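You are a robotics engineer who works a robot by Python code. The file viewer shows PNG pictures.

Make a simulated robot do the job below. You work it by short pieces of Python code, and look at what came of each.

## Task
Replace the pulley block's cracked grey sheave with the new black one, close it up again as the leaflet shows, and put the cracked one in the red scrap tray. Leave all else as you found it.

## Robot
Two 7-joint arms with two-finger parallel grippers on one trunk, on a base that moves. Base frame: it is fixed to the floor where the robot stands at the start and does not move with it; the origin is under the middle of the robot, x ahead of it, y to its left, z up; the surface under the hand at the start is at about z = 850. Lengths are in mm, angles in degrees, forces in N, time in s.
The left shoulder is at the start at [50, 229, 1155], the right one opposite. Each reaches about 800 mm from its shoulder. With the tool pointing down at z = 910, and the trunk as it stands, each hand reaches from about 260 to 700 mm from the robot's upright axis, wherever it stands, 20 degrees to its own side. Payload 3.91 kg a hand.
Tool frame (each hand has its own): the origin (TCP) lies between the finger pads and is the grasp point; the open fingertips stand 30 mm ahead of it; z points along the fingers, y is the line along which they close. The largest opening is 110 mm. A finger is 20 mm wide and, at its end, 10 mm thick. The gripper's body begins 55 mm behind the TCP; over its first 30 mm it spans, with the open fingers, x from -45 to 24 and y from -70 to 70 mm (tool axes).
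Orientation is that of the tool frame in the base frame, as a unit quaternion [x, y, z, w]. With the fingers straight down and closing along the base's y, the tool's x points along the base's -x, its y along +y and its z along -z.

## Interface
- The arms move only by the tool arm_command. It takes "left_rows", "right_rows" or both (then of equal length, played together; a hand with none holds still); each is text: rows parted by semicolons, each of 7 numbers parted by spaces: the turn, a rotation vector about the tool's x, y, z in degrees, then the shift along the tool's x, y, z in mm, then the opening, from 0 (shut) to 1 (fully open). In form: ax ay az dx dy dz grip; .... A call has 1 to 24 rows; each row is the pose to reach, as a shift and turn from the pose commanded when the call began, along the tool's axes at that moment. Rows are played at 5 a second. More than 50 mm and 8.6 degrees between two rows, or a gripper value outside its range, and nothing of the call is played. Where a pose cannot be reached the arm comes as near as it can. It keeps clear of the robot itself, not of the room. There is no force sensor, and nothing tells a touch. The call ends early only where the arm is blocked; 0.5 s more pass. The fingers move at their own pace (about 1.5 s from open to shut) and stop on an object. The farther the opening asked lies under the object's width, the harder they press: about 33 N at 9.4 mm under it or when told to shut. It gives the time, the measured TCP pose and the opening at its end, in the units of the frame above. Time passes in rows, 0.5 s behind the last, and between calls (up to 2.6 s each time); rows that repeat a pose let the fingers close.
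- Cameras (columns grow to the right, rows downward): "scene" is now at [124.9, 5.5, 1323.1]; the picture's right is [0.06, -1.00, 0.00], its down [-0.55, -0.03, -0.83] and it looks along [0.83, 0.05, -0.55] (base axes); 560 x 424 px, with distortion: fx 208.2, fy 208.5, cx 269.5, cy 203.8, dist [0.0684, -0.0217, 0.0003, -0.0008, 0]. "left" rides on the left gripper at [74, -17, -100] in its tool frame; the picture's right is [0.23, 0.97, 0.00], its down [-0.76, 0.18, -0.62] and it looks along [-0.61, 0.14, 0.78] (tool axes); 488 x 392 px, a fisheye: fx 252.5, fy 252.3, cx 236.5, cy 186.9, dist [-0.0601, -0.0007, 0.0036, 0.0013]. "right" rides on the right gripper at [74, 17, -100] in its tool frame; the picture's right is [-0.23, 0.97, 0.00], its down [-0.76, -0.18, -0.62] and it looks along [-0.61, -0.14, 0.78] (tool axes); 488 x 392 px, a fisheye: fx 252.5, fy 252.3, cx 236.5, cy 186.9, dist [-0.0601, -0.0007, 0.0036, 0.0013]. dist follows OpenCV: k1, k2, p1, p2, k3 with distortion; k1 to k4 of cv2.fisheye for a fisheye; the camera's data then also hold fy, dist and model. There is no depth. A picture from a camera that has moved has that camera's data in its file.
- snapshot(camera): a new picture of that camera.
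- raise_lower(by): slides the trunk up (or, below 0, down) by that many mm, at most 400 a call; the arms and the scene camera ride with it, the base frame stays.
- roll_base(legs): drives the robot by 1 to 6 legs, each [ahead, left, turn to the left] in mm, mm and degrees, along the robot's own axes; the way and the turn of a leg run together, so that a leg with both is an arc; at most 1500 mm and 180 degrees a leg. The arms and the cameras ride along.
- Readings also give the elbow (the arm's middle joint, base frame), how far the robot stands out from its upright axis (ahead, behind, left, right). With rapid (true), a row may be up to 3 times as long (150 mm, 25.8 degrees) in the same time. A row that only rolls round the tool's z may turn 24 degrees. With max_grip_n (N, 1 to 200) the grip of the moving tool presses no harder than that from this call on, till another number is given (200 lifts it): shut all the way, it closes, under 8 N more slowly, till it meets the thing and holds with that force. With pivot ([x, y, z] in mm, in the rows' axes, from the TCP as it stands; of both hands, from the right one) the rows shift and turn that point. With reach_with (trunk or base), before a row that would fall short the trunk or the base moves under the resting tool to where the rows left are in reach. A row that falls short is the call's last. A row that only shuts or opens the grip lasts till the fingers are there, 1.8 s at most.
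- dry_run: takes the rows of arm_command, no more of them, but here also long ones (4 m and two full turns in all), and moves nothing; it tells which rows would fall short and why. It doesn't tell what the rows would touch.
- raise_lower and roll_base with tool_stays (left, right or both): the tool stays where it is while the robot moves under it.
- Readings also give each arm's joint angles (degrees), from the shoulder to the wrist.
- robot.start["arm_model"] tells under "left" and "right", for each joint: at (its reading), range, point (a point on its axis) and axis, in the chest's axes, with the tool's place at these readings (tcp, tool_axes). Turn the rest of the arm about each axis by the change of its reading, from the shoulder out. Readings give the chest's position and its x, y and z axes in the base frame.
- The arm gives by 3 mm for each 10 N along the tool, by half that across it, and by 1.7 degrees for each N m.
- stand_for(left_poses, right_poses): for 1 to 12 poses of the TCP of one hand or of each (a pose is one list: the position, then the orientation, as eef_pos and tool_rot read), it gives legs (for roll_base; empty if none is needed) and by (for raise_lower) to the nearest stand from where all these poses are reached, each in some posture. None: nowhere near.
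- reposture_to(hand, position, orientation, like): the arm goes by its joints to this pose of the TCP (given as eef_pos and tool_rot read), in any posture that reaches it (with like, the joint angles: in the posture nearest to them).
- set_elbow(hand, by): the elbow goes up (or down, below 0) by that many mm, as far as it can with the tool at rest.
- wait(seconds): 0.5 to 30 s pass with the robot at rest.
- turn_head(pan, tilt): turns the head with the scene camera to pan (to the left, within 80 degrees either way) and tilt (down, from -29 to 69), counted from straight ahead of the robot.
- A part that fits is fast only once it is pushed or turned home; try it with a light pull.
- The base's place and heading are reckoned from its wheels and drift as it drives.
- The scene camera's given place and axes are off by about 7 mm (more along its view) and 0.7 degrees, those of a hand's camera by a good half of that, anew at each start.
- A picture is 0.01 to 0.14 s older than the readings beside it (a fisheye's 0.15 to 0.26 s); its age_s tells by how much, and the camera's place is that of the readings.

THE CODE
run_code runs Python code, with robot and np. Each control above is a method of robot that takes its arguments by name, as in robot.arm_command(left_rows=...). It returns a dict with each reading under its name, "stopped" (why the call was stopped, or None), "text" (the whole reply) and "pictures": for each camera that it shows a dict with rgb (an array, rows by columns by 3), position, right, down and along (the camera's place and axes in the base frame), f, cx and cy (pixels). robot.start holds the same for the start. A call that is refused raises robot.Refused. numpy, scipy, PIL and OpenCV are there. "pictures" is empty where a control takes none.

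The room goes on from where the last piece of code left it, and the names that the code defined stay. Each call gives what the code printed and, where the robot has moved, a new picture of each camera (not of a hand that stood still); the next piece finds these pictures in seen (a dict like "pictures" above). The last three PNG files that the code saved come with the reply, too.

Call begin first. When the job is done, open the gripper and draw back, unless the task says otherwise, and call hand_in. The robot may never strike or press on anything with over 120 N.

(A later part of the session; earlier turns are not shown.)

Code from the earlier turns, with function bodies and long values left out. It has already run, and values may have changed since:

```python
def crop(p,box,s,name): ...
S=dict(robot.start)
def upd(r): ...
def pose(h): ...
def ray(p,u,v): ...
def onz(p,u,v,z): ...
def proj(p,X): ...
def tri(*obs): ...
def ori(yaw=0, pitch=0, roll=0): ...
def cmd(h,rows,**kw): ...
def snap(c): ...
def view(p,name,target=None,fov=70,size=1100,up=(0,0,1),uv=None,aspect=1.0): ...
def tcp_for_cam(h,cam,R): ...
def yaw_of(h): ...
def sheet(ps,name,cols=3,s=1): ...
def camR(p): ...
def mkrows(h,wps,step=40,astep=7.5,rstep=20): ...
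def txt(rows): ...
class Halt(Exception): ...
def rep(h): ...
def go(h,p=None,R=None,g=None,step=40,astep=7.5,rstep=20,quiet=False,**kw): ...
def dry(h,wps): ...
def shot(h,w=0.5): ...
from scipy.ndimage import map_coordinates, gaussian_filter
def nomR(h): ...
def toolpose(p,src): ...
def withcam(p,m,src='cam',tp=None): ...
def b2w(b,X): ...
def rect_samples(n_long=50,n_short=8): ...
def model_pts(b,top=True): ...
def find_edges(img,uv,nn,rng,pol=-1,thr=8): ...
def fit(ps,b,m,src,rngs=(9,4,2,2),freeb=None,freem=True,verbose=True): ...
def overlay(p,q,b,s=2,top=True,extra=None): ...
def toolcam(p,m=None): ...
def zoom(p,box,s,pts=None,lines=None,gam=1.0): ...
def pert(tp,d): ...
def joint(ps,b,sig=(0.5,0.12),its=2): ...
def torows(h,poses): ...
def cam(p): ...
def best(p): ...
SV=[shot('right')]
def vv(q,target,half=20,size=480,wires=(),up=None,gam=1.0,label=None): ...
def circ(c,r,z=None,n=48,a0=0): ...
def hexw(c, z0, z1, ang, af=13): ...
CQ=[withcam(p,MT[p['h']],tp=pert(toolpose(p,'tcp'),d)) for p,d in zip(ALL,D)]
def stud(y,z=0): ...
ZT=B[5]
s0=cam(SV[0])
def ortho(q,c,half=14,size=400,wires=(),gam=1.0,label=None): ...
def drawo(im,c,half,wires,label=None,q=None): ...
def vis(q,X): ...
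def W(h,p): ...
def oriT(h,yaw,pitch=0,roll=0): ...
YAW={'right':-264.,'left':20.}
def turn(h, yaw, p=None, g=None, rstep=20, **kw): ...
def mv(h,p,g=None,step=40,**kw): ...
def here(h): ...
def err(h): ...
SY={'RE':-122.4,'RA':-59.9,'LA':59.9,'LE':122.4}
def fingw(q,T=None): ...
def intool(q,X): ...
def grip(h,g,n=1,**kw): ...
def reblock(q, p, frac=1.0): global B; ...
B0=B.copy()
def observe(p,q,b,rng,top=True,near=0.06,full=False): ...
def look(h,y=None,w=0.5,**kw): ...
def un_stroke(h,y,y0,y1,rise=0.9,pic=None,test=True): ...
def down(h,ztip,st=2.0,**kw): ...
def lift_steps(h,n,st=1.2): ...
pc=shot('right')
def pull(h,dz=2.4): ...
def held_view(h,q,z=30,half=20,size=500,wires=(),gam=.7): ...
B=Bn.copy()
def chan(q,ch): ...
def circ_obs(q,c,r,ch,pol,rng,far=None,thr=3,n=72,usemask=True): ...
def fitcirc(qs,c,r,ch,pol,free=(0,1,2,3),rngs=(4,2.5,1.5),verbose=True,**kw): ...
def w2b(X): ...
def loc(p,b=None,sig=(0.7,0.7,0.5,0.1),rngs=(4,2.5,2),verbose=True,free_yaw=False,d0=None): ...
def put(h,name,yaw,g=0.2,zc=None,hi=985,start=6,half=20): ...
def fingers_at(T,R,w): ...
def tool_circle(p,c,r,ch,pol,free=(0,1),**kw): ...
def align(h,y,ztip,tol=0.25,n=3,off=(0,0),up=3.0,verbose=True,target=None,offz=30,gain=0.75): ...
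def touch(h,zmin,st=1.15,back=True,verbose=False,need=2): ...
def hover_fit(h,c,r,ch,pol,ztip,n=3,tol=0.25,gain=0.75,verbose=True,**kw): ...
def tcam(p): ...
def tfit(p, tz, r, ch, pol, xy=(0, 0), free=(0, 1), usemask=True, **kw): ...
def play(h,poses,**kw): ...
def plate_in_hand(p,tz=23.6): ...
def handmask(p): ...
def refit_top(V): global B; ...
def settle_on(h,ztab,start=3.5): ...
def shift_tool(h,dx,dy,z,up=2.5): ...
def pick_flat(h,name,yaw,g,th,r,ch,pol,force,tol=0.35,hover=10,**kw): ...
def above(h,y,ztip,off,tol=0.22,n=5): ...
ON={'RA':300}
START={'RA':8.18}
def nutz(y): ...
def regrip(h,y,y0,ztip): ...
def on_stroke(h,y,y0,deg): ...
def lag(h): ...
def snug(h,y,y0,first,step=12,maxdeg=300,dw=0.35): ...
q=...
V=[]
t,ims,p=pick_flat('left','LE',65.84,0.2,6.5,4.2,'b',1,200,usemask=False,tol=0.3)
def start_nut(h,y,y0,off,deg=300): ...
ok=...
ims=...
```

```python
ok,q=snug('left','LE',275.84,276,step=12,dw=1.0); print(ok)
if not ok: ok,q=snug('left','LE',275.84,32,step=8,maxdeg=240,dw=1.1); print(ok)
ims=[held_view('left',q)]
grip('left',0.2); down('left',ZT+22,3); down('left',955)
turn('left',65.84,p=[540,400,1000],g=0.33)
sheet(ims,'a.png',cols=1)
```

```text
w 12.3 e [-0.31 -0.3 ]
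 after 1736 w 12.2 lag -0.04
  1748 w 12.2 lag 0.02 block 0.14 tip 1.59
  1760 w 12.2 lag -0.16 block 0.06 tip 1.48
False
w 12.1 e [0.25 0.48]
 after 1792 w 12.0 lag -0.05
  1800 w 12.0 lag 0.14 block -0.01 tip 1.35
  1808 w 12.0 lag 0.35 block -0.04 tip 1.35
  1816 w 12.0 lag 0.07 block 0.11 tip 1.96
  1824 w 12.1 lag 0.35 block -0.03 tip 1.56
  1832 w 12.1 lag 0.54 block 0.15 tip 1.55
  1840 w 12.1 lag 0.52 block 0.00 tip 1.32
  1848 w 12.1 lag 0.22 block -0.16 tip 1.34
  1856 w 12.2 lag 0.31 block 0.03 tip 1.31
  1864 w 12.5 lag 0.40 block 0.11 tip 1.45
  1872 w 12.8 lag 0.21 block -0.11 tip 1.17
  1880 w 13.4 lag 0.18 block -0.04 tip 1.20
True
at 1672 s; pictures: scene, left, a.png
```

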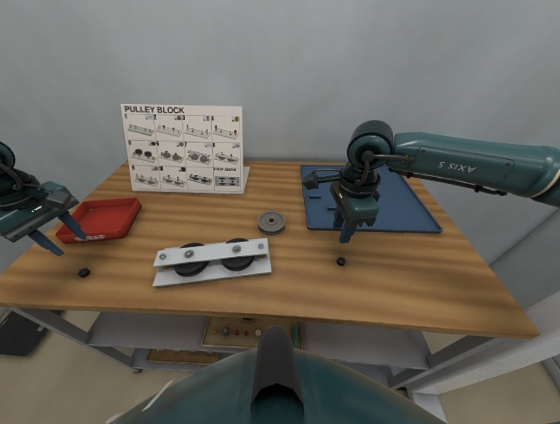

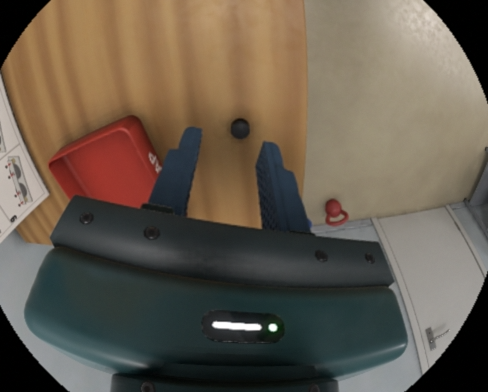

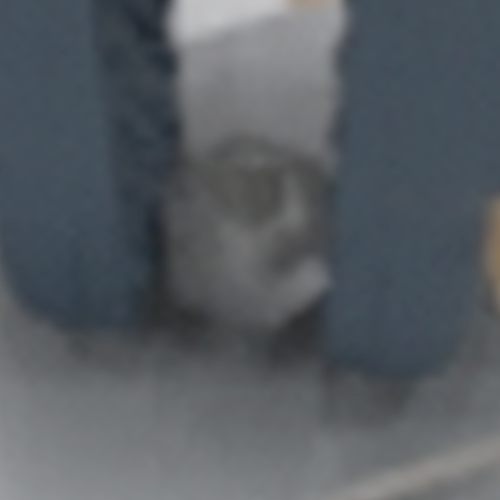

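```python
V=[]
for y,pp in((5.84,[620,50,965]),(5.84,[600,110,975]),(-174.16,[520,50,965]),(-174.16,[520,130,965])):
    turn('right',y,p=pp,g=1.0); V.append(shot('right'))
turn('right',-264.16,p=[580,-30,1000]); go('right',W('right',[580,-30,990]),ori(96,25),quiet=True); go('right',W('right',[580.3,-13.8,961]),ori(96,50)); V.append(shot('right'))
VQ3=[loc(p,sig=(1,1,1,0.1)) for p in V]
sheet([vv(s0,stud(-100,ZT+2),40,900),vv(VQ3[4],stud(-100,ZT+2),40,900)],'a.png',cols=2)
ims=[]
for y in('RA','LA'):
    c=stud(SY[y],ZT+8.3); ims+=[ortho(q,c,13,480,gam=.8) for q in VQ3[:4]]
sheet(ims,'b.png',cols=4)
```

```text
right t 1689.1 cmd [581.5 -14.1 955.5] [ 96. -50.   0.] err [-1.1  0.6  6.6] [-0.1 -0.2  0.2] w 109.7 J7 135.2
loc n 222 rms 0.19 true-cmd [-0.87 -0.15  0.39] [-0.14 -0.02 -0.4 ] sd [0.11 0.17 0.15]
loc n 255 rms 0.17 true-cmd [-0.8   0.09  0.72] [-0.17  0.04  0.06] sd [0.14 0.22 0.13]
loc n 249 rms 0.15 true-cmd [-0.6  -0.46  0.7 ] [ 0.02 -0.11 -0.01] sd [0.11 0.16 0.16]
loc n 221 rms 0.16 true-cmd [-1.05  0.21  0.44] [ 0.05 -0.12  0.11] sd [0.11 0.2  0.12]
loc n 228 rms 0.17 true-cmd [-1.02  0.31  0.66] [-0.2  -0.3  -0.13] sd [0.12 0.39 0.12]
at 1690 s; pictures: scene, right, a.png, b.png
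```

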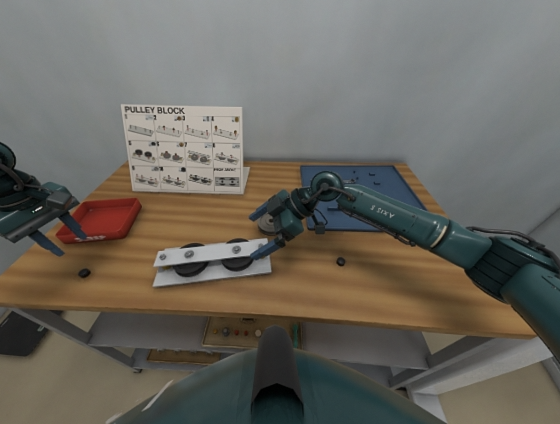

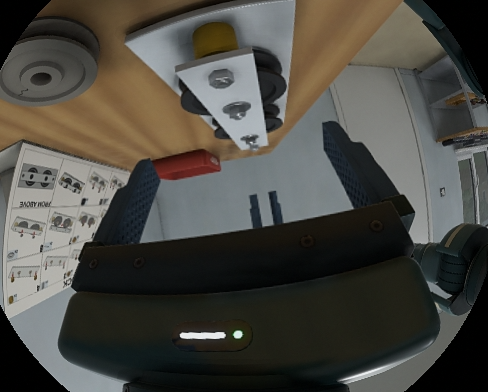

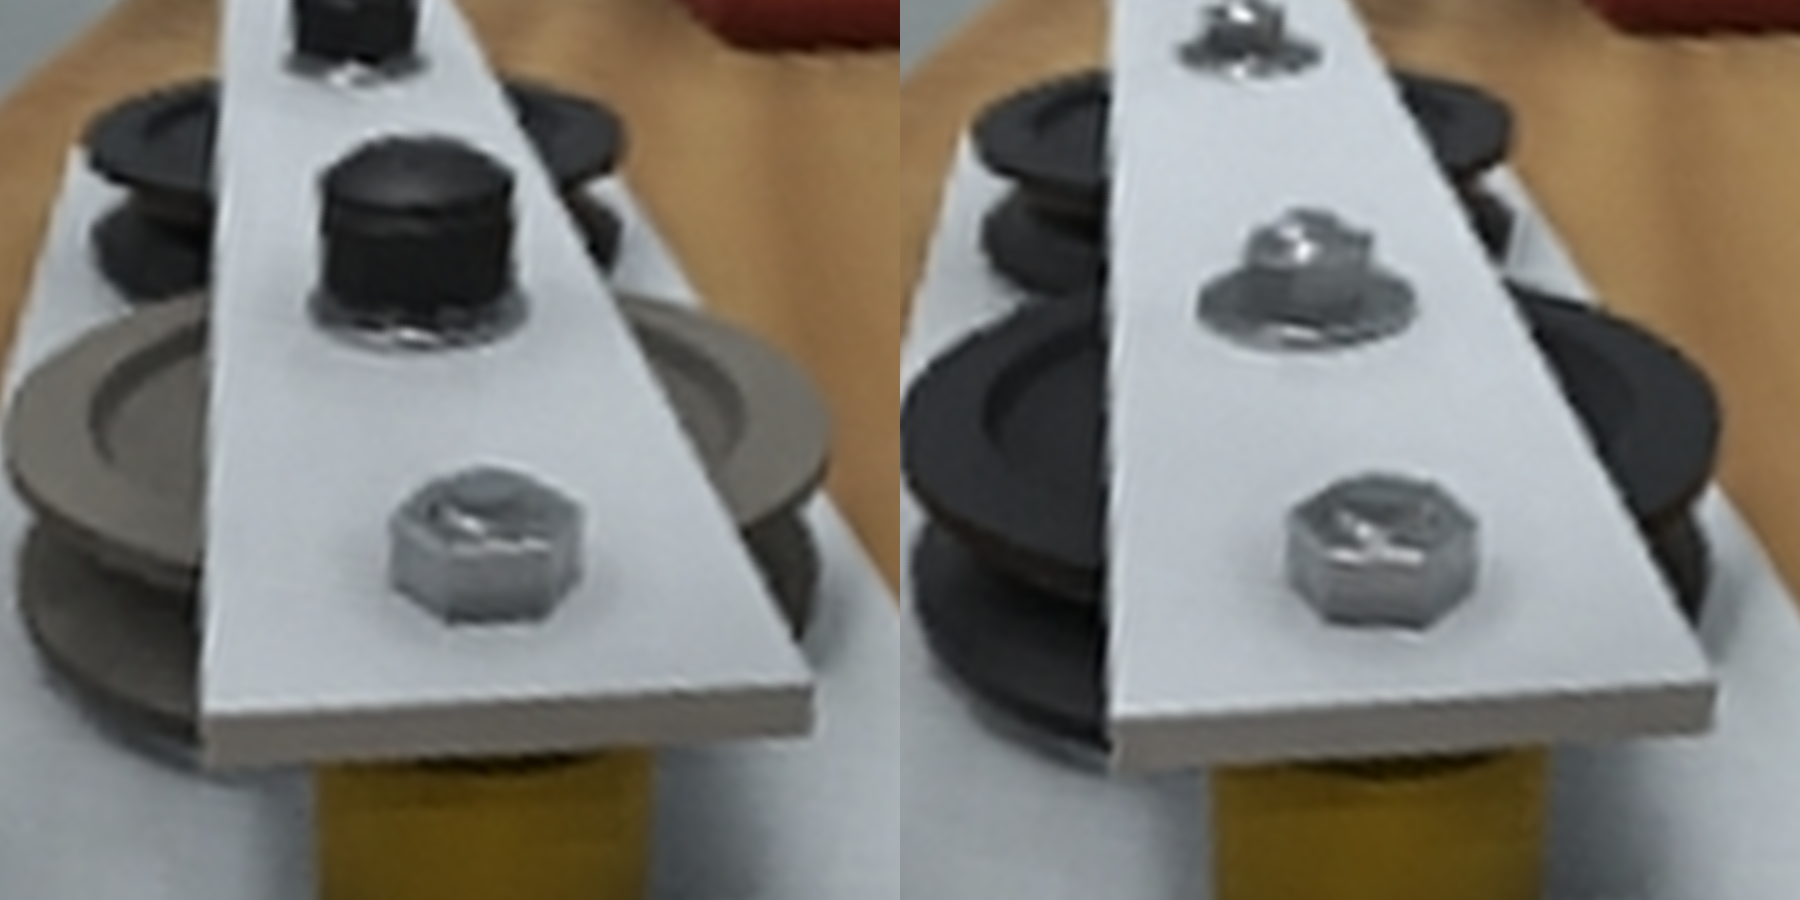

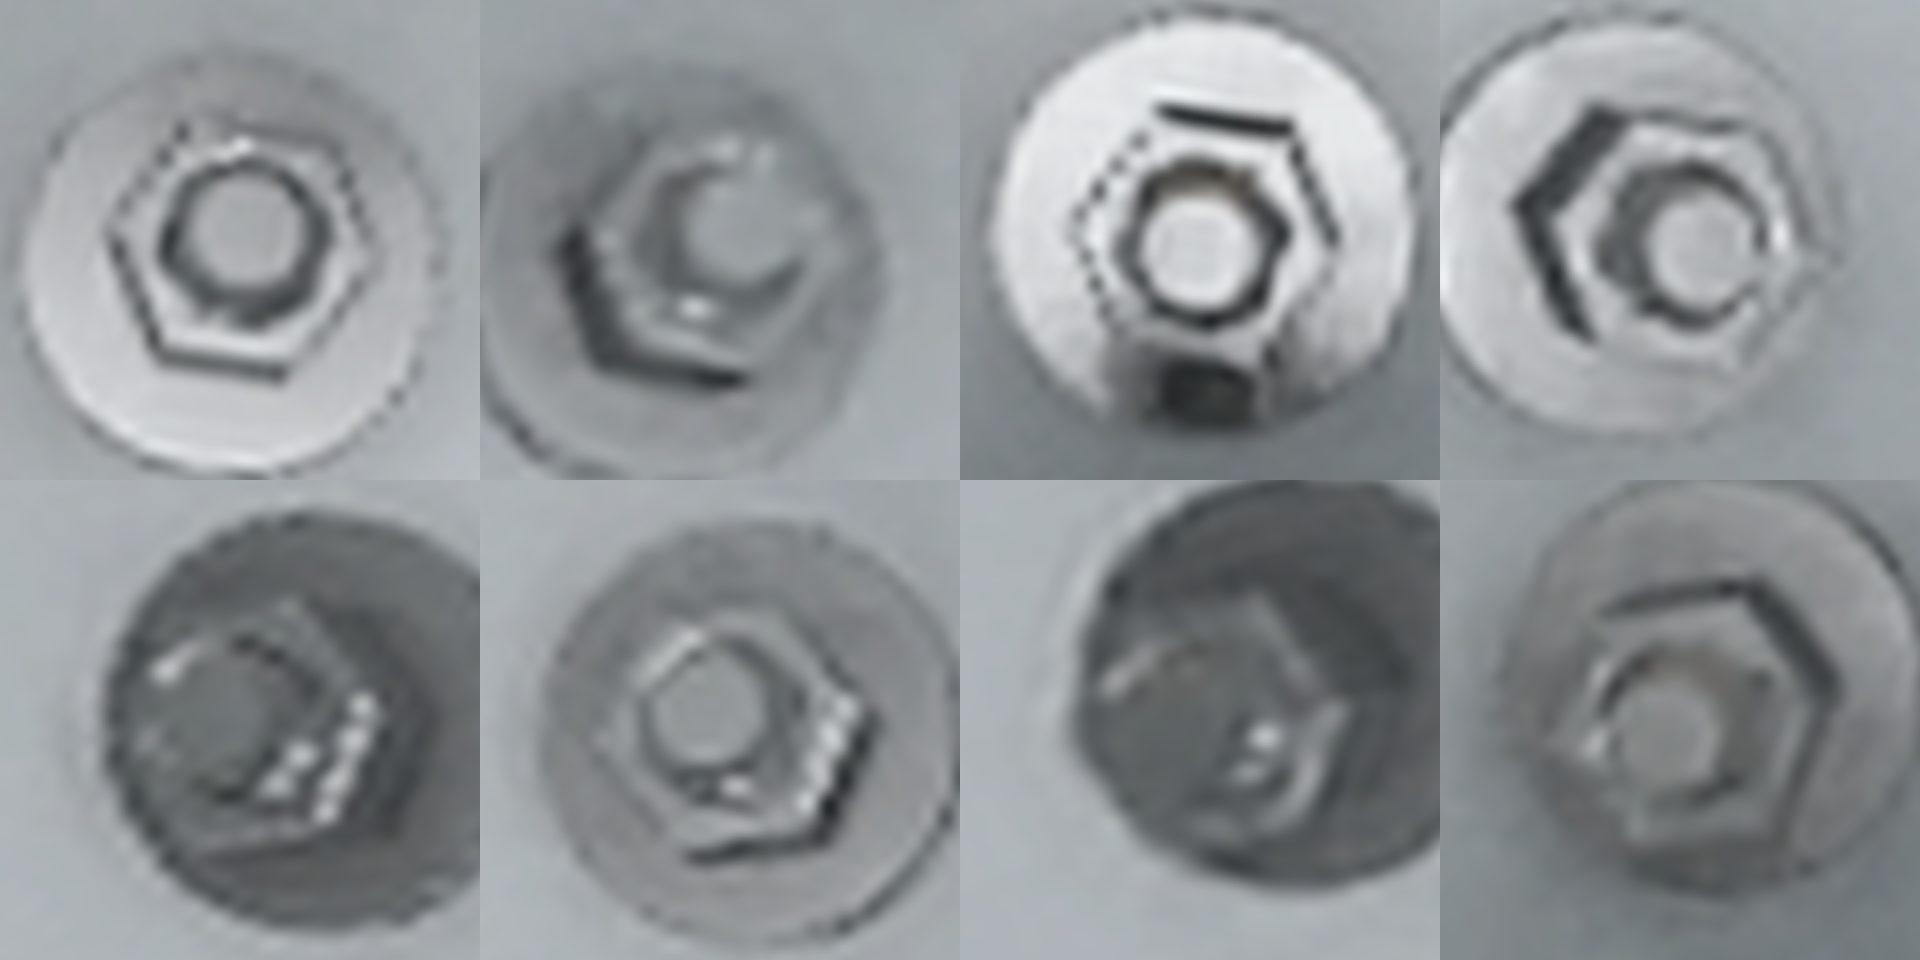

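```python
go('right',W('right',[580,-20,1000]),ori(96,0),quiet=True); YAW['right']=-264
turn('right',21.7,p=stud(SY['RA'],985),g=0.19); down('right',ZT+18,8); align('right','RA',ZT+18,n=2); down('right',ZT+5,3)
ON['RA']=1834
ok,q=snug('right','RA',21.7,0,step=6,maxdeg=90,dw=1.1); print(ok)
grip('right',0.2); down('right',ZT+22,3); down('right',935)
turn('right',5.84,p=[620,50,965],g=1.0); p,q=look('right'); c=stud(SY['RA'],ZT+8.3)
sheet([ortho(VQ3[0],c,13,480,gam=.8),ortho(q,c,13,480,gam=.8,wires=hexw(c,c[2],c[2],-8.3)[:1])],'a.png',cols=2)
```

```text
align e [0.69 0.06] tipz 18.44 (cmd 18.00) rms 0.20 sd [0.16 0.19 0.17] yaw err -0.32
  align e [-0.24  0.11] tipz 18.25 (cmd 18.00) rms 0.21 sd [0.16 0.18 0.16] yaw err -0.30
w 12.5 e [-0.41 -0.63]
 after 1834 w 12.4 lag -0.14
  1840 w 12.5 lag 0.29 block -0.02 tip 2.74
  1846 w 12.1 lag 0.06 block -0.08 tip 2.70
  1852 w 12.2 lag 0.20 block -0.02 tip 2.72
  1858 w 12.2 lag 0.24 block -0.28 tip 2.70
  1864 w 12.4 lag 0.27 block 0.09 tip 2.73
  1870 w 13.2 lag 0.39 block -0.03 tip 2.72
  1876 w 13.2 lag 0.27 block -0.03 tip 2.59
  1882 w 13.5 lag 0.06 block -0.06 tip 2.64
  1888 w 13.9 lag 0.26 block 0.01 tip 2.66
True
loc n 222 rms 0.20 true-cmd [-0.99  0.01  0.63] [ 0.01  0.   -0.04] sd [0.11 0.16 0.14]
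at 1725 s; pictures: scene, right, a.png
```

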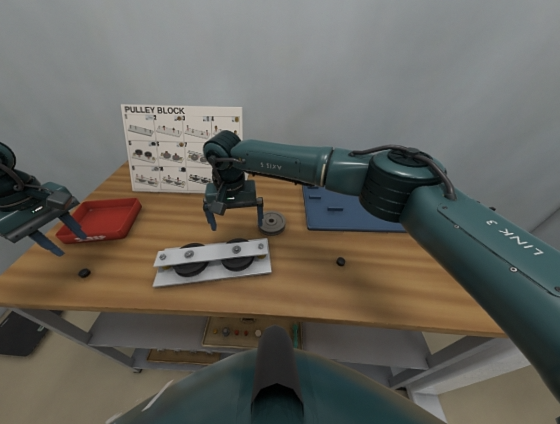

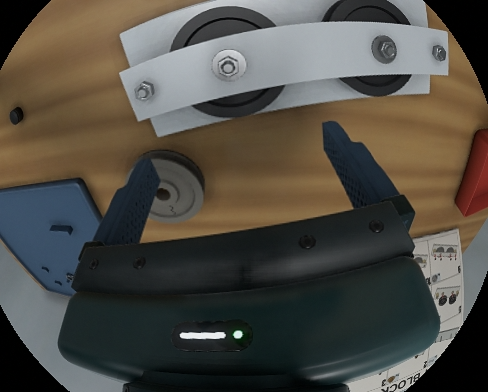

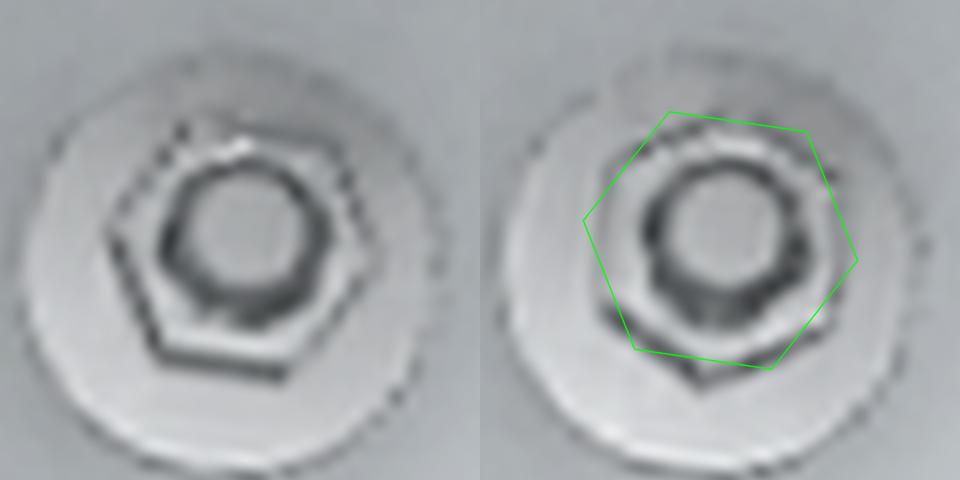

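```python
def hexang(qs,y):
    z=ZT+(8.2 if y[1]=='A' else 6.2); c=stud(SY[y],z); angs=np.arange(0,60,1.); tot=np.zeros(len(angs))
    for q in qs:
        Dv=q['position']-c
        if not vis(q,c) or np.hypot(*Dv[:2])/Dv[2]>0.45: continue
        L=chan(q,'l'); sc_=[]
        for a in angs:
            s=0
            for k in range(6):
                n_=np.array([np.cos(np.radians(a+60*k)),np.sin(np.radians(a+60*k)),0]); t_=np.array([-n_[1],n_[0],0])
                rr=np.arange(5.6,7.61,.25); tt=np.linspace(-3,3,9)
                X=c+rr[:,None,None]*n_+tt[None,:,None]*t_; u=proj(q,X.reshape(-1,3))
                v=map_coordinates(L,[u[:,1],u[:,0]],order=1).reshape(len(rr),-1).mean(1); s+=np.abs(v[2:]-v[:-2]).max()
            sc_.append(s)
        sc_=np.array(sc_); tot+=sc_/sc_.mean()-1
    ph=np.angle((tot*np.exp(1j*np.radians(angs*6))).sum(),deg=True)/6%60
    return ph,angs[np.argmax(tot)]
def nutviews(h,y):
    qs=[]; c=stud(SY[y],0)
    for yw in ((5.84,-174.16) if h=='right' else (5.84,185.84)):
        d=np.array([np.cos(np.radians(yw)),np.sin(np.radians(yw)),0])
        turn(h,yw,p=c+d*50+[0,0,962],g=0.8); qs.append(loc(shot(h),verbose=False,sig=(1,1,1,.1)))
    a,a2=hexang(qs,y); z=ZT+(8.2 if y[1]=='A' else 6.2); c=stud(SY[y],z)
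    print(y,'flat normal',round(a,1),a2)
    return a,[ortho(q,c,11,330,gam=.8,wires=[hexw(c,z,z,a,af=16)[0]]) for q in qs]
ANG={}; ims=[]
for y in('RA','RE'): ANG[y],im=nutviews('right',y); ims+=im
turn('right',-84.16,p=[560,-200,1000],g=0.3)
for y in('LE','LA'): ANG[y],im=nutviews('left',y); ims+=im
sheet(ims,'a.png',cols=4)
```

```text
RA flat normal 23.0 23.0
RE flat normal 25.5 26.0
LE flat normal 22.3 24.0
LA flat normal 8.9 9.0
at 1766 s; pictures: scene, right, left, a.png
```

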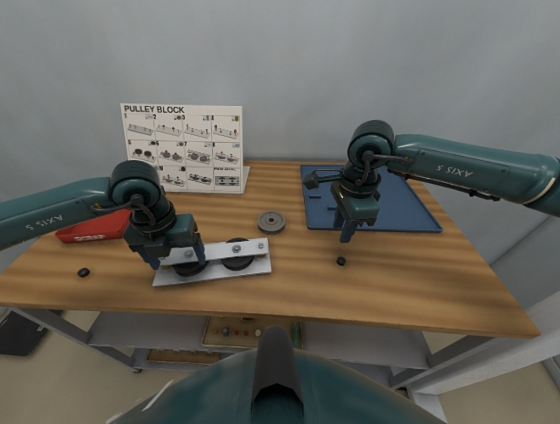

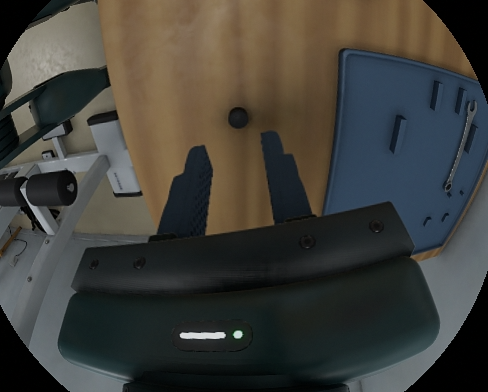

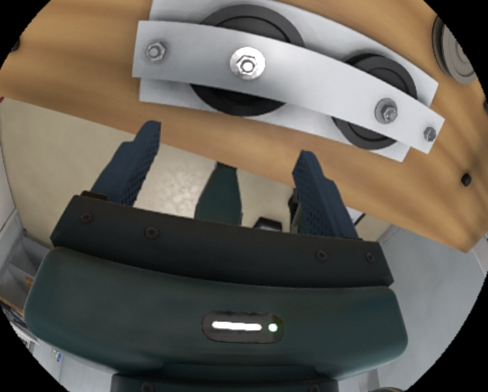

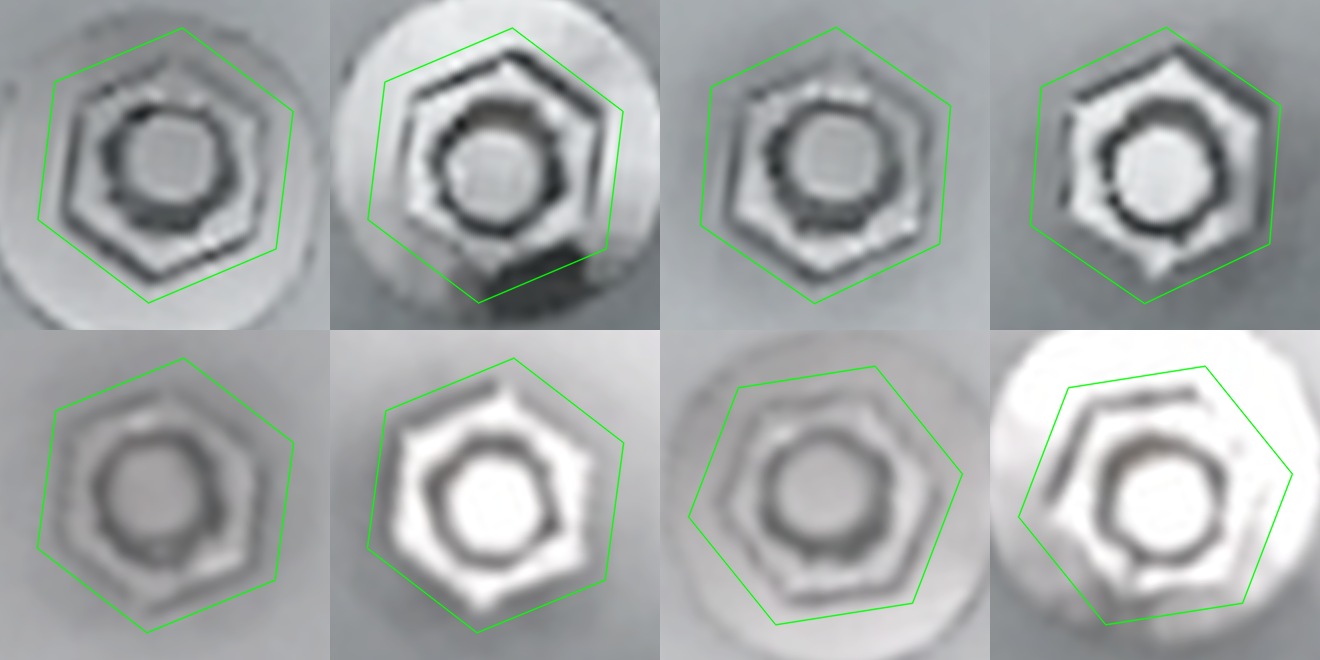

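```python
def retight(h,y,near):
    y0=ANG[y]-90; y0+=60*round((near-y0)/60); floor=2.0 if y[1]=='A' else 0.0
    turn(h,y0,p=stud(SY[y],960),g=0.19); down(h,ZT+16,8); align(h,y,ZT+16,n=2,verbose=False); down(h,ZT+floor+2.5,3)
    ztip=ZT+floor+1.0; w,e,q=regrip(h,y,y0,ztip); ws=[w]; ls=[]
    down(h,ztip-0.4)
    for k in range(20):
        turn(h,YAW[h]-6,rstep=3); ws.append(S[h+'_grip_width']); ls.append(lag(h))
        if ws[-1]>13.35: break
    grip(h,0.2); down(h,ZT+20,4); down(h,930)
    a0=ANG[y]; ANG[y],im=nutviews(h,y); d=(a0-ANG[y]+10)%60-10
    print(y,'hand turned',6*(k+1),'nut turned',round(d,1),'w',ws,'mean lag %.2f'%np.mean(ls))
    return d,im
ims=[]
for y in('LA','LE'):
    d,im=retight('left',y,160); ims+=im
sheet(ims,'a.png',cols=4)
```

```text
LA flat normal 4.1 4.0
LA hand turned 24 nut turned 4.8 w [12.4, 12.2, 12.7, 13.2, 13.9] mean lag 0.78
LE flat normal 20.2 20.0
LE hand turned 24 nut turned 2.1 w [12.3, 12.5, 13.1, 13.3, 13.6] mean lag 0.59
at 1815 s; pictures: scene, left, a.png
```

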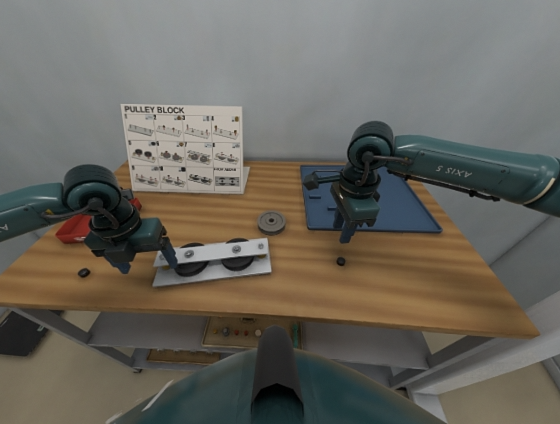

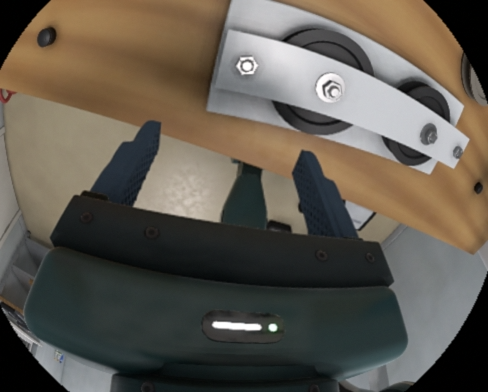

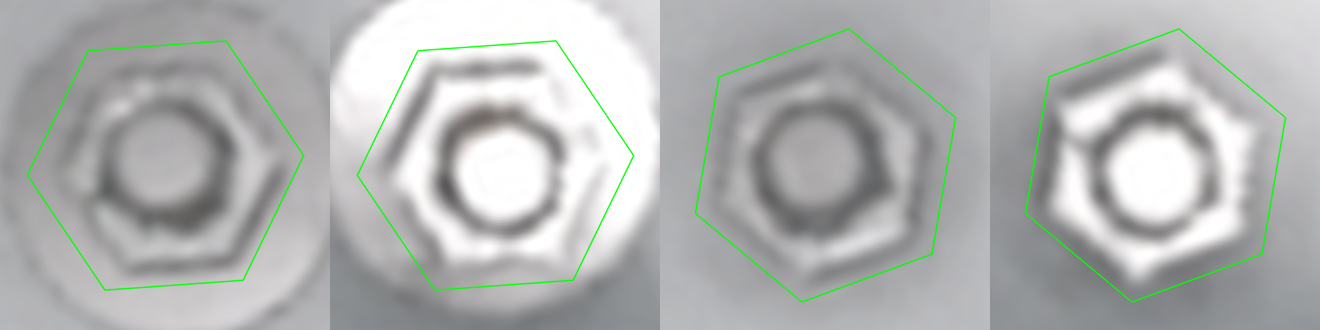

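```python
turn('left',65.84,p=[540,400,1000],g=0.33)
ims=[]
for y in('RE','RA'):
    d,im=retight('right',y,-100); ims+=im
    if d>8:
        d,im=retight('right',y,-100)
sheet(ims,'a.png',cols=4); print(ANG)
```

```text
RE flat normal 23.1 22.0
RE hand turned 24 nut turned 2.4 w [12.0, 12.5, 13.1, 13.2, 13.8] mean lag 0.61
RA flat normal 21.4 21.0
RA hand turned 18 nut turned 1.6 w [12.1, 12.7, 13.1, 13.4] mean lag 0.55
{'RA': np.float64(21.420773797224708), 'RE': np.float64(23.09017133654785), 'LE': np.float64(20.204536584382968), 'LA': np.float64(4.090784031608961)}
at 1871 s; pictures: scene, right, left, a.png
```

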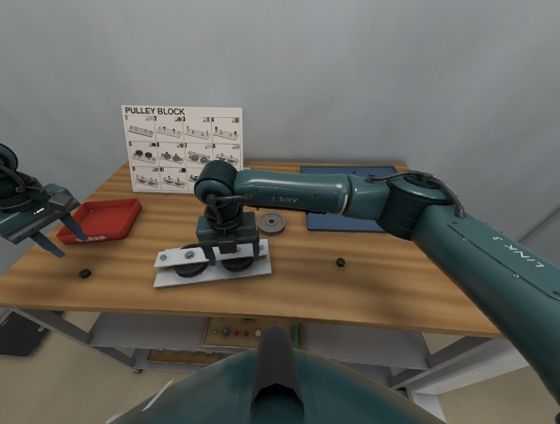

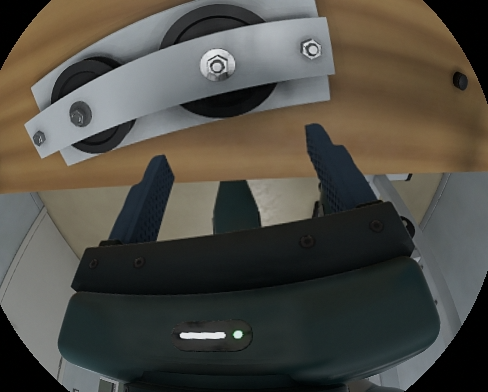

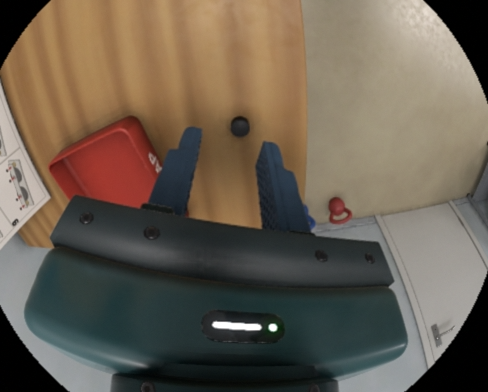

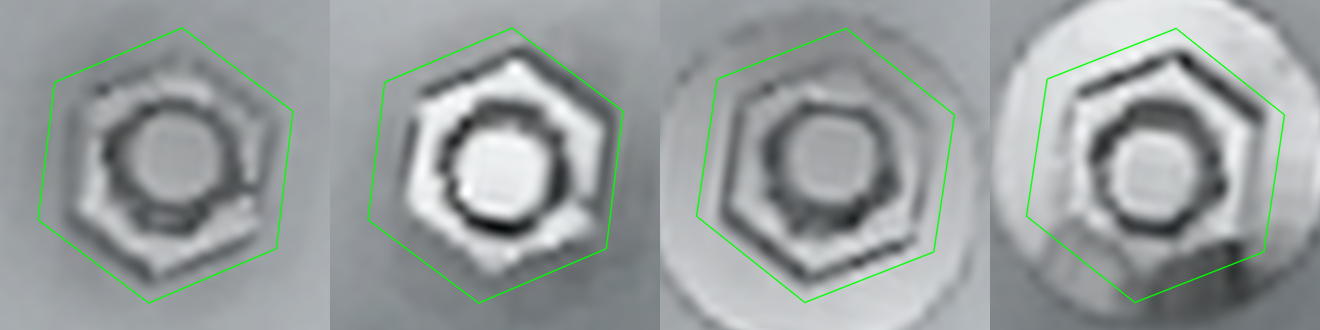

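```python
t,ims,p=pick_flat('right','capR',-84.16,0.3,11.2,10.3,'r',1,200,far=0.25,tol=0.35,hover=12)
tr,imr=tfit(pc,18.8+25+1.4,10.3,'r',1,far=0.25); print('ref',tr)
sheet(ims,'a.png',cols=3)
```

```text
hover e [-1.1  -0.04] at [ 559.49 -224.39] tool z 872.55
  hover e [ 0.16 -0.3 ] at [ 558.95 -224.81] tool z 872.65
bench at cmd 0.05
  in tool [ 0.89  0.32 18.8  10.38]
  in tool [-0.11  0.16 18.8  10.39]
19.8 19.8
  gripped [ 0.81 -0.29 18.8  11.48]
  lifted [-1.15 -0.41 18.8   9.76] 19.8
ref [-0.77 -0.5  45.2  10.3 ]
at 1888 s; pictures: scene, right, a.png
```

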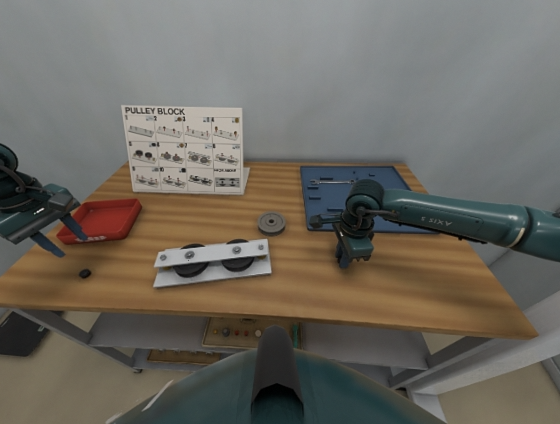

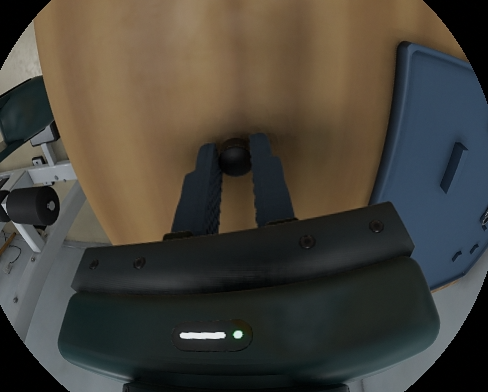

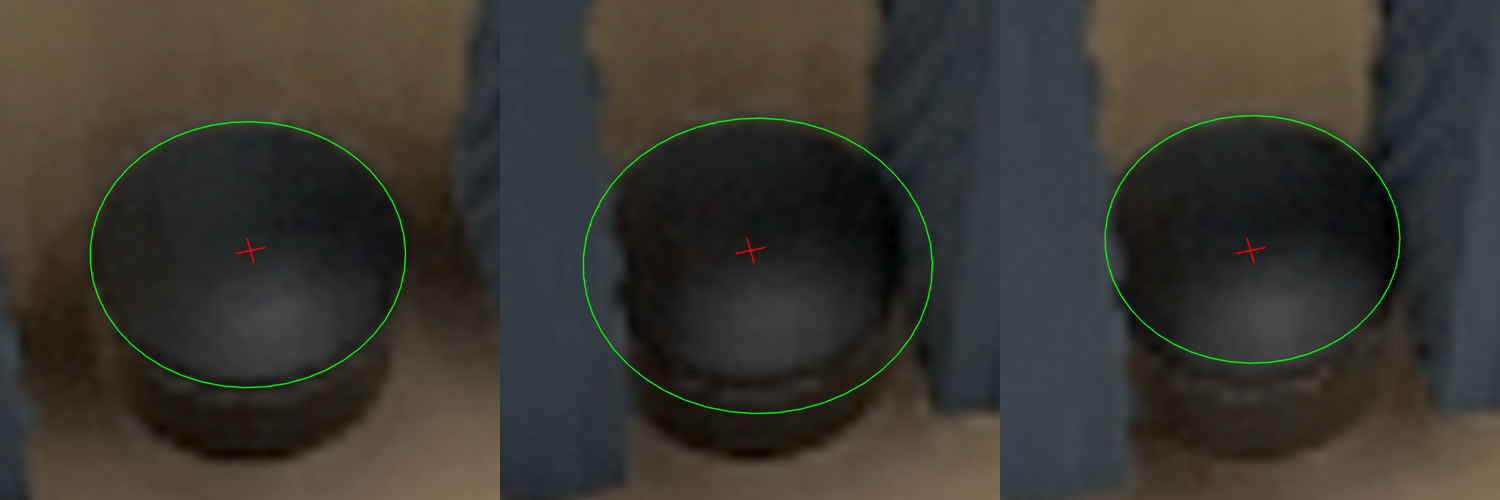

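```python
down('right',950,20); turn('right',-98.6,p=stud(SY['RA'],985))
p,q=above('right','RA',ZT+14,(-0.2,0.0),tol=0.3,n=4)
z=touch('right',ZT-1,back=False,verbose=True); print(None if z is None else z-ZT)
p,q=look('right','RA',sig=(1,1,2,.1)); sheet([held_view('right',q)],'a.png',cols=1)
```

```text
loc n 125 rms 0.23 true-cmd [-1.2   0.19  0.05] [-0.07 -0.07 -0.12] sd [0.12 0.21 0.17]
  align e [-0.08  0.56] tipz 13.48 (cmd 14.00) rms 0.23 sd [0.11 0.21 0.17] yaw err -0.10
  align e [-0.18  0.62] tipz 13.85 (cmd 14.00) rms 0.21 sd [0.11 0.21 0.17] yaw err -0.12
  align e [-0.03 -0.56] tipz 13.27 (cmd 14.00) rms 0.20 sd [0.11 0.21 0.17] yaw err -0.12
  align e [ 0.02 -0.14] tipz 13.37 (cmd 14.00) rms 0.21 sd [0.11 0.21 0.17] yaw err -0.13
910.0 [-0.6 -0.2 -1.9]
908.8 [ 0.2 -0.4 -0.7]
907.7 [-2.   0.4 -2. ]
906.5 [ 1.  -0.8 -1.2]
905.4 [0.6 1.5 0.4]
904.2 [-0.6 -1.9 -2.6]
903.1 [ 1.1  1.5 -0.2]
901.9 [-0.6 -1.5 -0.8]
900.8 [ 1.2  0.4 -1.9]
899.6 [-0.8  0.7 -1. ]
898.5 [-0.2 -0.2  0.4]
897.3 [-0.6  0.   1. ]
896.2 [0. 0. 0.]
None
loc n 116 rms 0.30 true-cmd [-1.02 -0.36  4.23] [-0.02 -0.15 -0.12] sd [0.1  0.2  0.16]
   stud in tool [-0.15 -0.02 33.28]
at 1907 s; pictures: scene, right, a.png
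```

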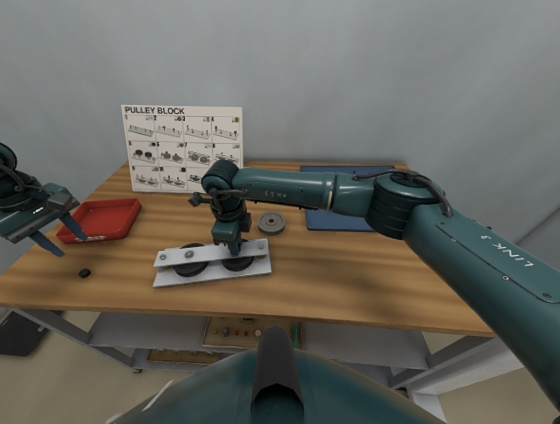

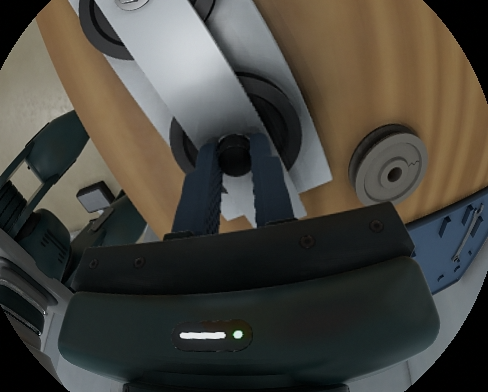

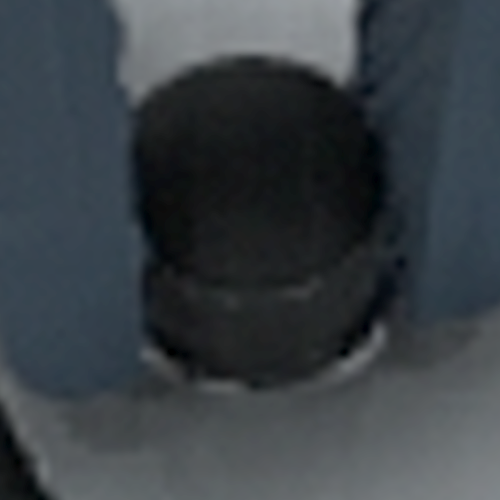

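```python
down('right',ZT-4,1.5); p,q=look('right','RA',sig=(1,1,3,.1)); ims=[held_view('right',q)]
down('right',ZT+2.6,1.5); p,q=look('right','RA',sig=(1,1,3,.1))
grip('right',0.3); down('right',ZT+30,3); p,q=look('right','RA'); c=stud(SY['RA'],ZT+8)
ims+=[vv(q,c,20,500,wires=[circ(c,10.3,ZT+15)],gam=.7)]
down('right',960); turn('right',-84.16,p=[560,-200,1000])
t,im,p=pick_flat('left','capL',65.84,0.3,11.2,10.3,'r',1,200,far=0.25,tol=0.35,hover=12)
sheet(ims+[im[0],im[2]],'a.png',cols=4)
```

```text
!! off [-0.8  0.3  8.5] 0.21448223125540075
loc n 114 rms 0.25 true-cmd [-0.94 -0.33  7.27] [-0.12 -0.1  -0.15] sd [0.1  0.19 0.16]
   stud in tool [-0.13 -0.08 33.27]
loc n 114 rms 0.20 true-cmd [-0.97 -0.46  0.9 ] [-0.02 -0.04 -0.13] sd [0.1  0.2  0.16]
   stud in tool [-0.05 -0.02 33.5 ]
loc n 135 rms 0.18 true-cmd [-0.72 -0.62  0.04] [-0.04 -0.01 -0.14] sd [0.13 0.22 0.17]
   stud in tool [ 0.1  -0.28 60.04]
  hover e [-0.96  0.16] at [539.39 439.91] tool z 873.4
  hover e [-0.28 -0.28] at [538.96 439.58] tool z 873.0
bench at cmd -1.1
  in tool [-0.11  0.58 18.8  10.38]
19.9 19.9
  gripped [-0.64 -0.03 18.8   9.57]
  lifted [-0.6   0.09 18.8   9.77] 19.9
at 1933 s; pictures: scene, right, left, a.png
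```

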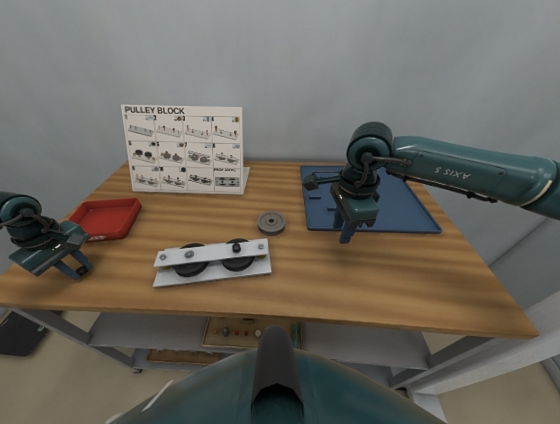

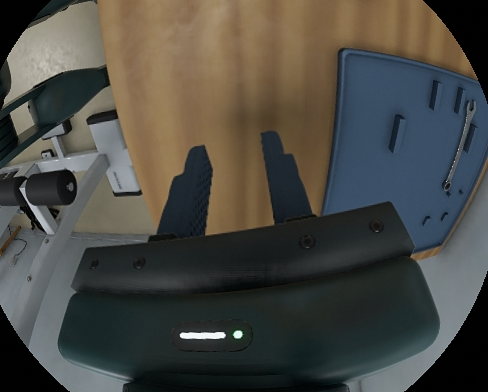

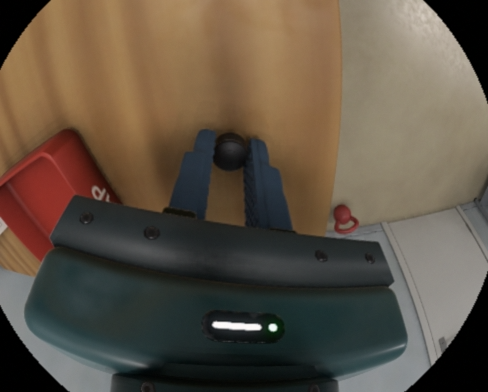

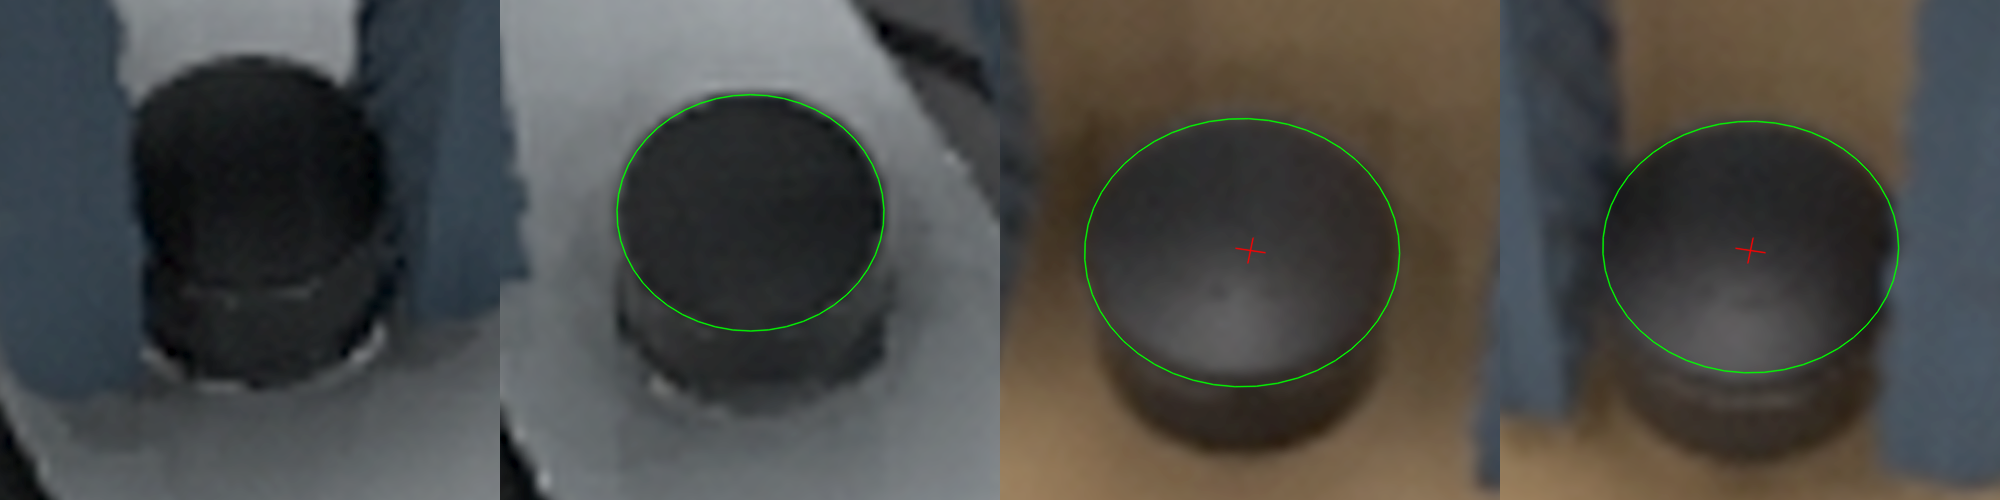

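```python
down('left',950,20); turn('left',34.1,p=stud(SY['LA'],985))
p,q=above('left','LA',ZT+14,(0.1,0.05),tol=0.3,n=4)
z=touch('left',ZT-1,back=False); print(None if z is None else z-ZT)
p,q=look('left','LA',sig=(1,1,3,.1)); ims=[held_view('left',q)]; s=q['T'][0][2]-30-ZT; print(s)
if s<4.2:
    down('left',ZT-3.5,1.5); p,q=look('left','LA',sig=(1,1,3,.1))
    down('left',ZT+2.6,1.5); grip('left',0.3); down('left',ZT+30,3); p,q=look('left','LA'); c=stud(SY['LA'],ZT+8)
    ims+=[vv(q,c,20,500,wires=[circ(c,10.3,ZT+15)],gam=.7)]
sheet(ims,'a.png',cols=2)
```

```text
loc n 153 rms 0.25 true-cmd [ 1.17  0.26 -0.2 ] [-0.23 -0.08 -0.21] sd [0.12 0.22 0.18]
  align e [-0.18 -0.27] tipz 14.42 (cmd 14.00) rms 0.23 sd [0.12 0.23 0.19] yaw err -0.20
1.3500000000002501
loc n 150 rms 0.26 true-cmd [1.1  0.61 3.08] [-0.21 -0.11 -0.23] sd [0.1  0.21 0.17]
   stud in tool [ 0.25 -0.26 32.13]
2.129873689547253
loc n 150 rms 0.24 true-cmd [1.03 0.6  5.6 ] [-0.14 -0.32 -0.26] sd [0.1  0.21 0.17]
   stud in tool [ 0.31 -0.26 32.1 ]
loc n 164 rms 0.24 true-cmd [1.27 0.26 0.88] [ 0.28 -0.27 -0.17] sd [0.14 0.24 0.19]
   stud in tool [ 0.62 -0.1  60.88]
at 1955 s; pictures: scene, left, a.png
```

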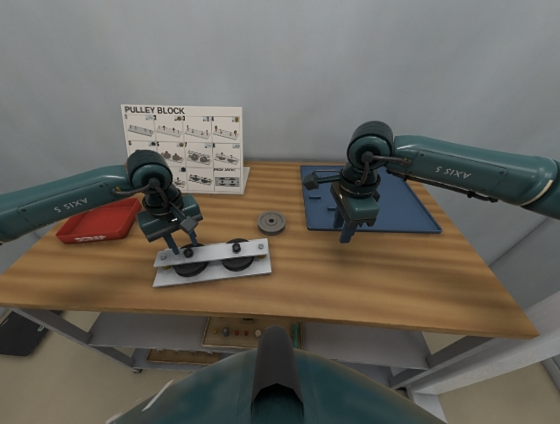

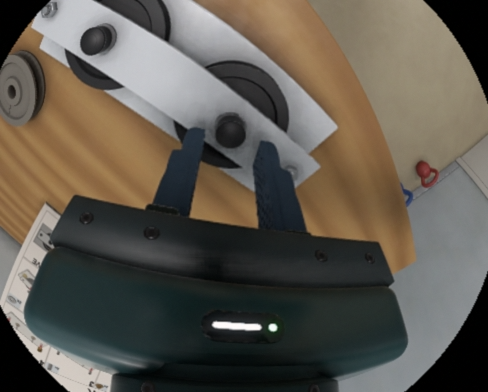

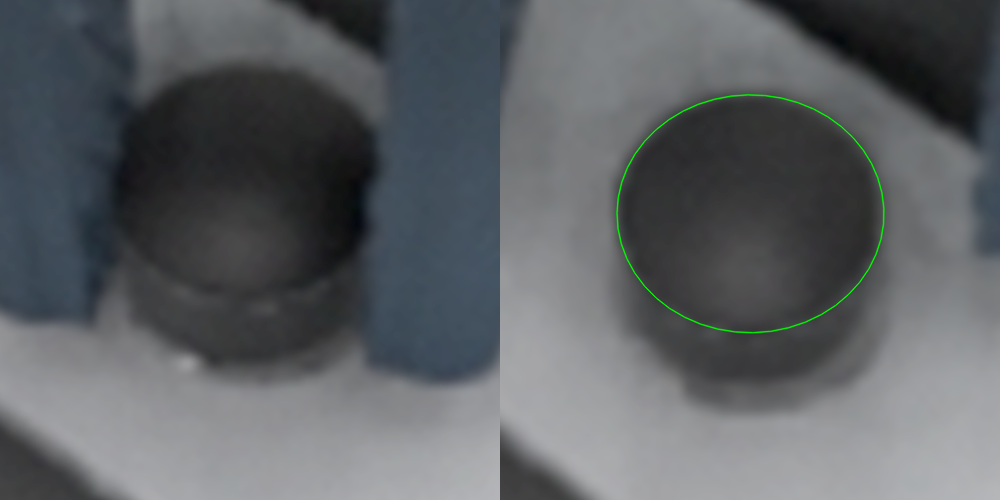

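```python
down('left',960); turn('left',65.84,p=[500,400,1030],g=1.0)
V=[]
for y,pp in((5.84,[566,110,1000]),(-174.16,[566,110,1000]),(-84.16,[566,80,980])):
    turn('right',y,p=pp,g=1.0); V.append(shot('right'))
turn('right',-264.16,p=[570,110,985]); V.append(shot('right'))
mv('right',[580,-30,1000]); go('right',W('right',[580,-30,990]),ori(96,25),quiet=True); go('right',W('right',[581.3,-14,960.5]),ori(96,50)); V.append(shot('right'))
VQ4=[loc(p,sig=(1,1,1,0.1),verbose=False) for p in V]
s0l=loc(SV[0],b=B0,sig=(1,1,1,.1),verbose=False) if False else s0
for y in('RA','LA'):
    c0=b2w(B0,[0,SY[y],ZT+15])[0]
    x=fitcirc([q for q in CQ if q['h']=='right'],c0,10.3,'b',1,far=0.0,free=(0,1,2),verbose=False); print(y,'start',(x[:3]-c0).round(2))
    c1=stud(SY[y],ZT+15); x=fitcirc(VQ4[:4],c1,10.3,'b',1,far=0.0,free=(0,1,2),verbose=False); print(y,'now  ',(x[:3]-c1).round(2))
ims=[]
for y in('RA','LA'):
    for q,b_ in((s0,B0),(VQ4[4],B)):
        c=b2w(b_,[0,SY[y],ZT+8])[0]; ims.append(vv(q,c,18,480,wires=[circ(c,10.3,ZT+15),circ(c,12,ZT+2)],gam=.75))
sheet(ims,'a.png',cols=4)
```

```text
right t 1980.0 cmd [582.5 -14.3 954. ] [ 96. -50.   0.] err [-1.7  0.4  6.3] [ 0.2 -0.  -0. ] w 110.0 J7 135.3
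RA start [-0.08  0.15  0.59]
RA now   [ 0.03 -0.05  0.43]
LA start [-0.03 -0.01  0.51]
LA now   [-0.06 -0.12  0.51]
at 1981 s; pictures: scene, right, left, a.png
```

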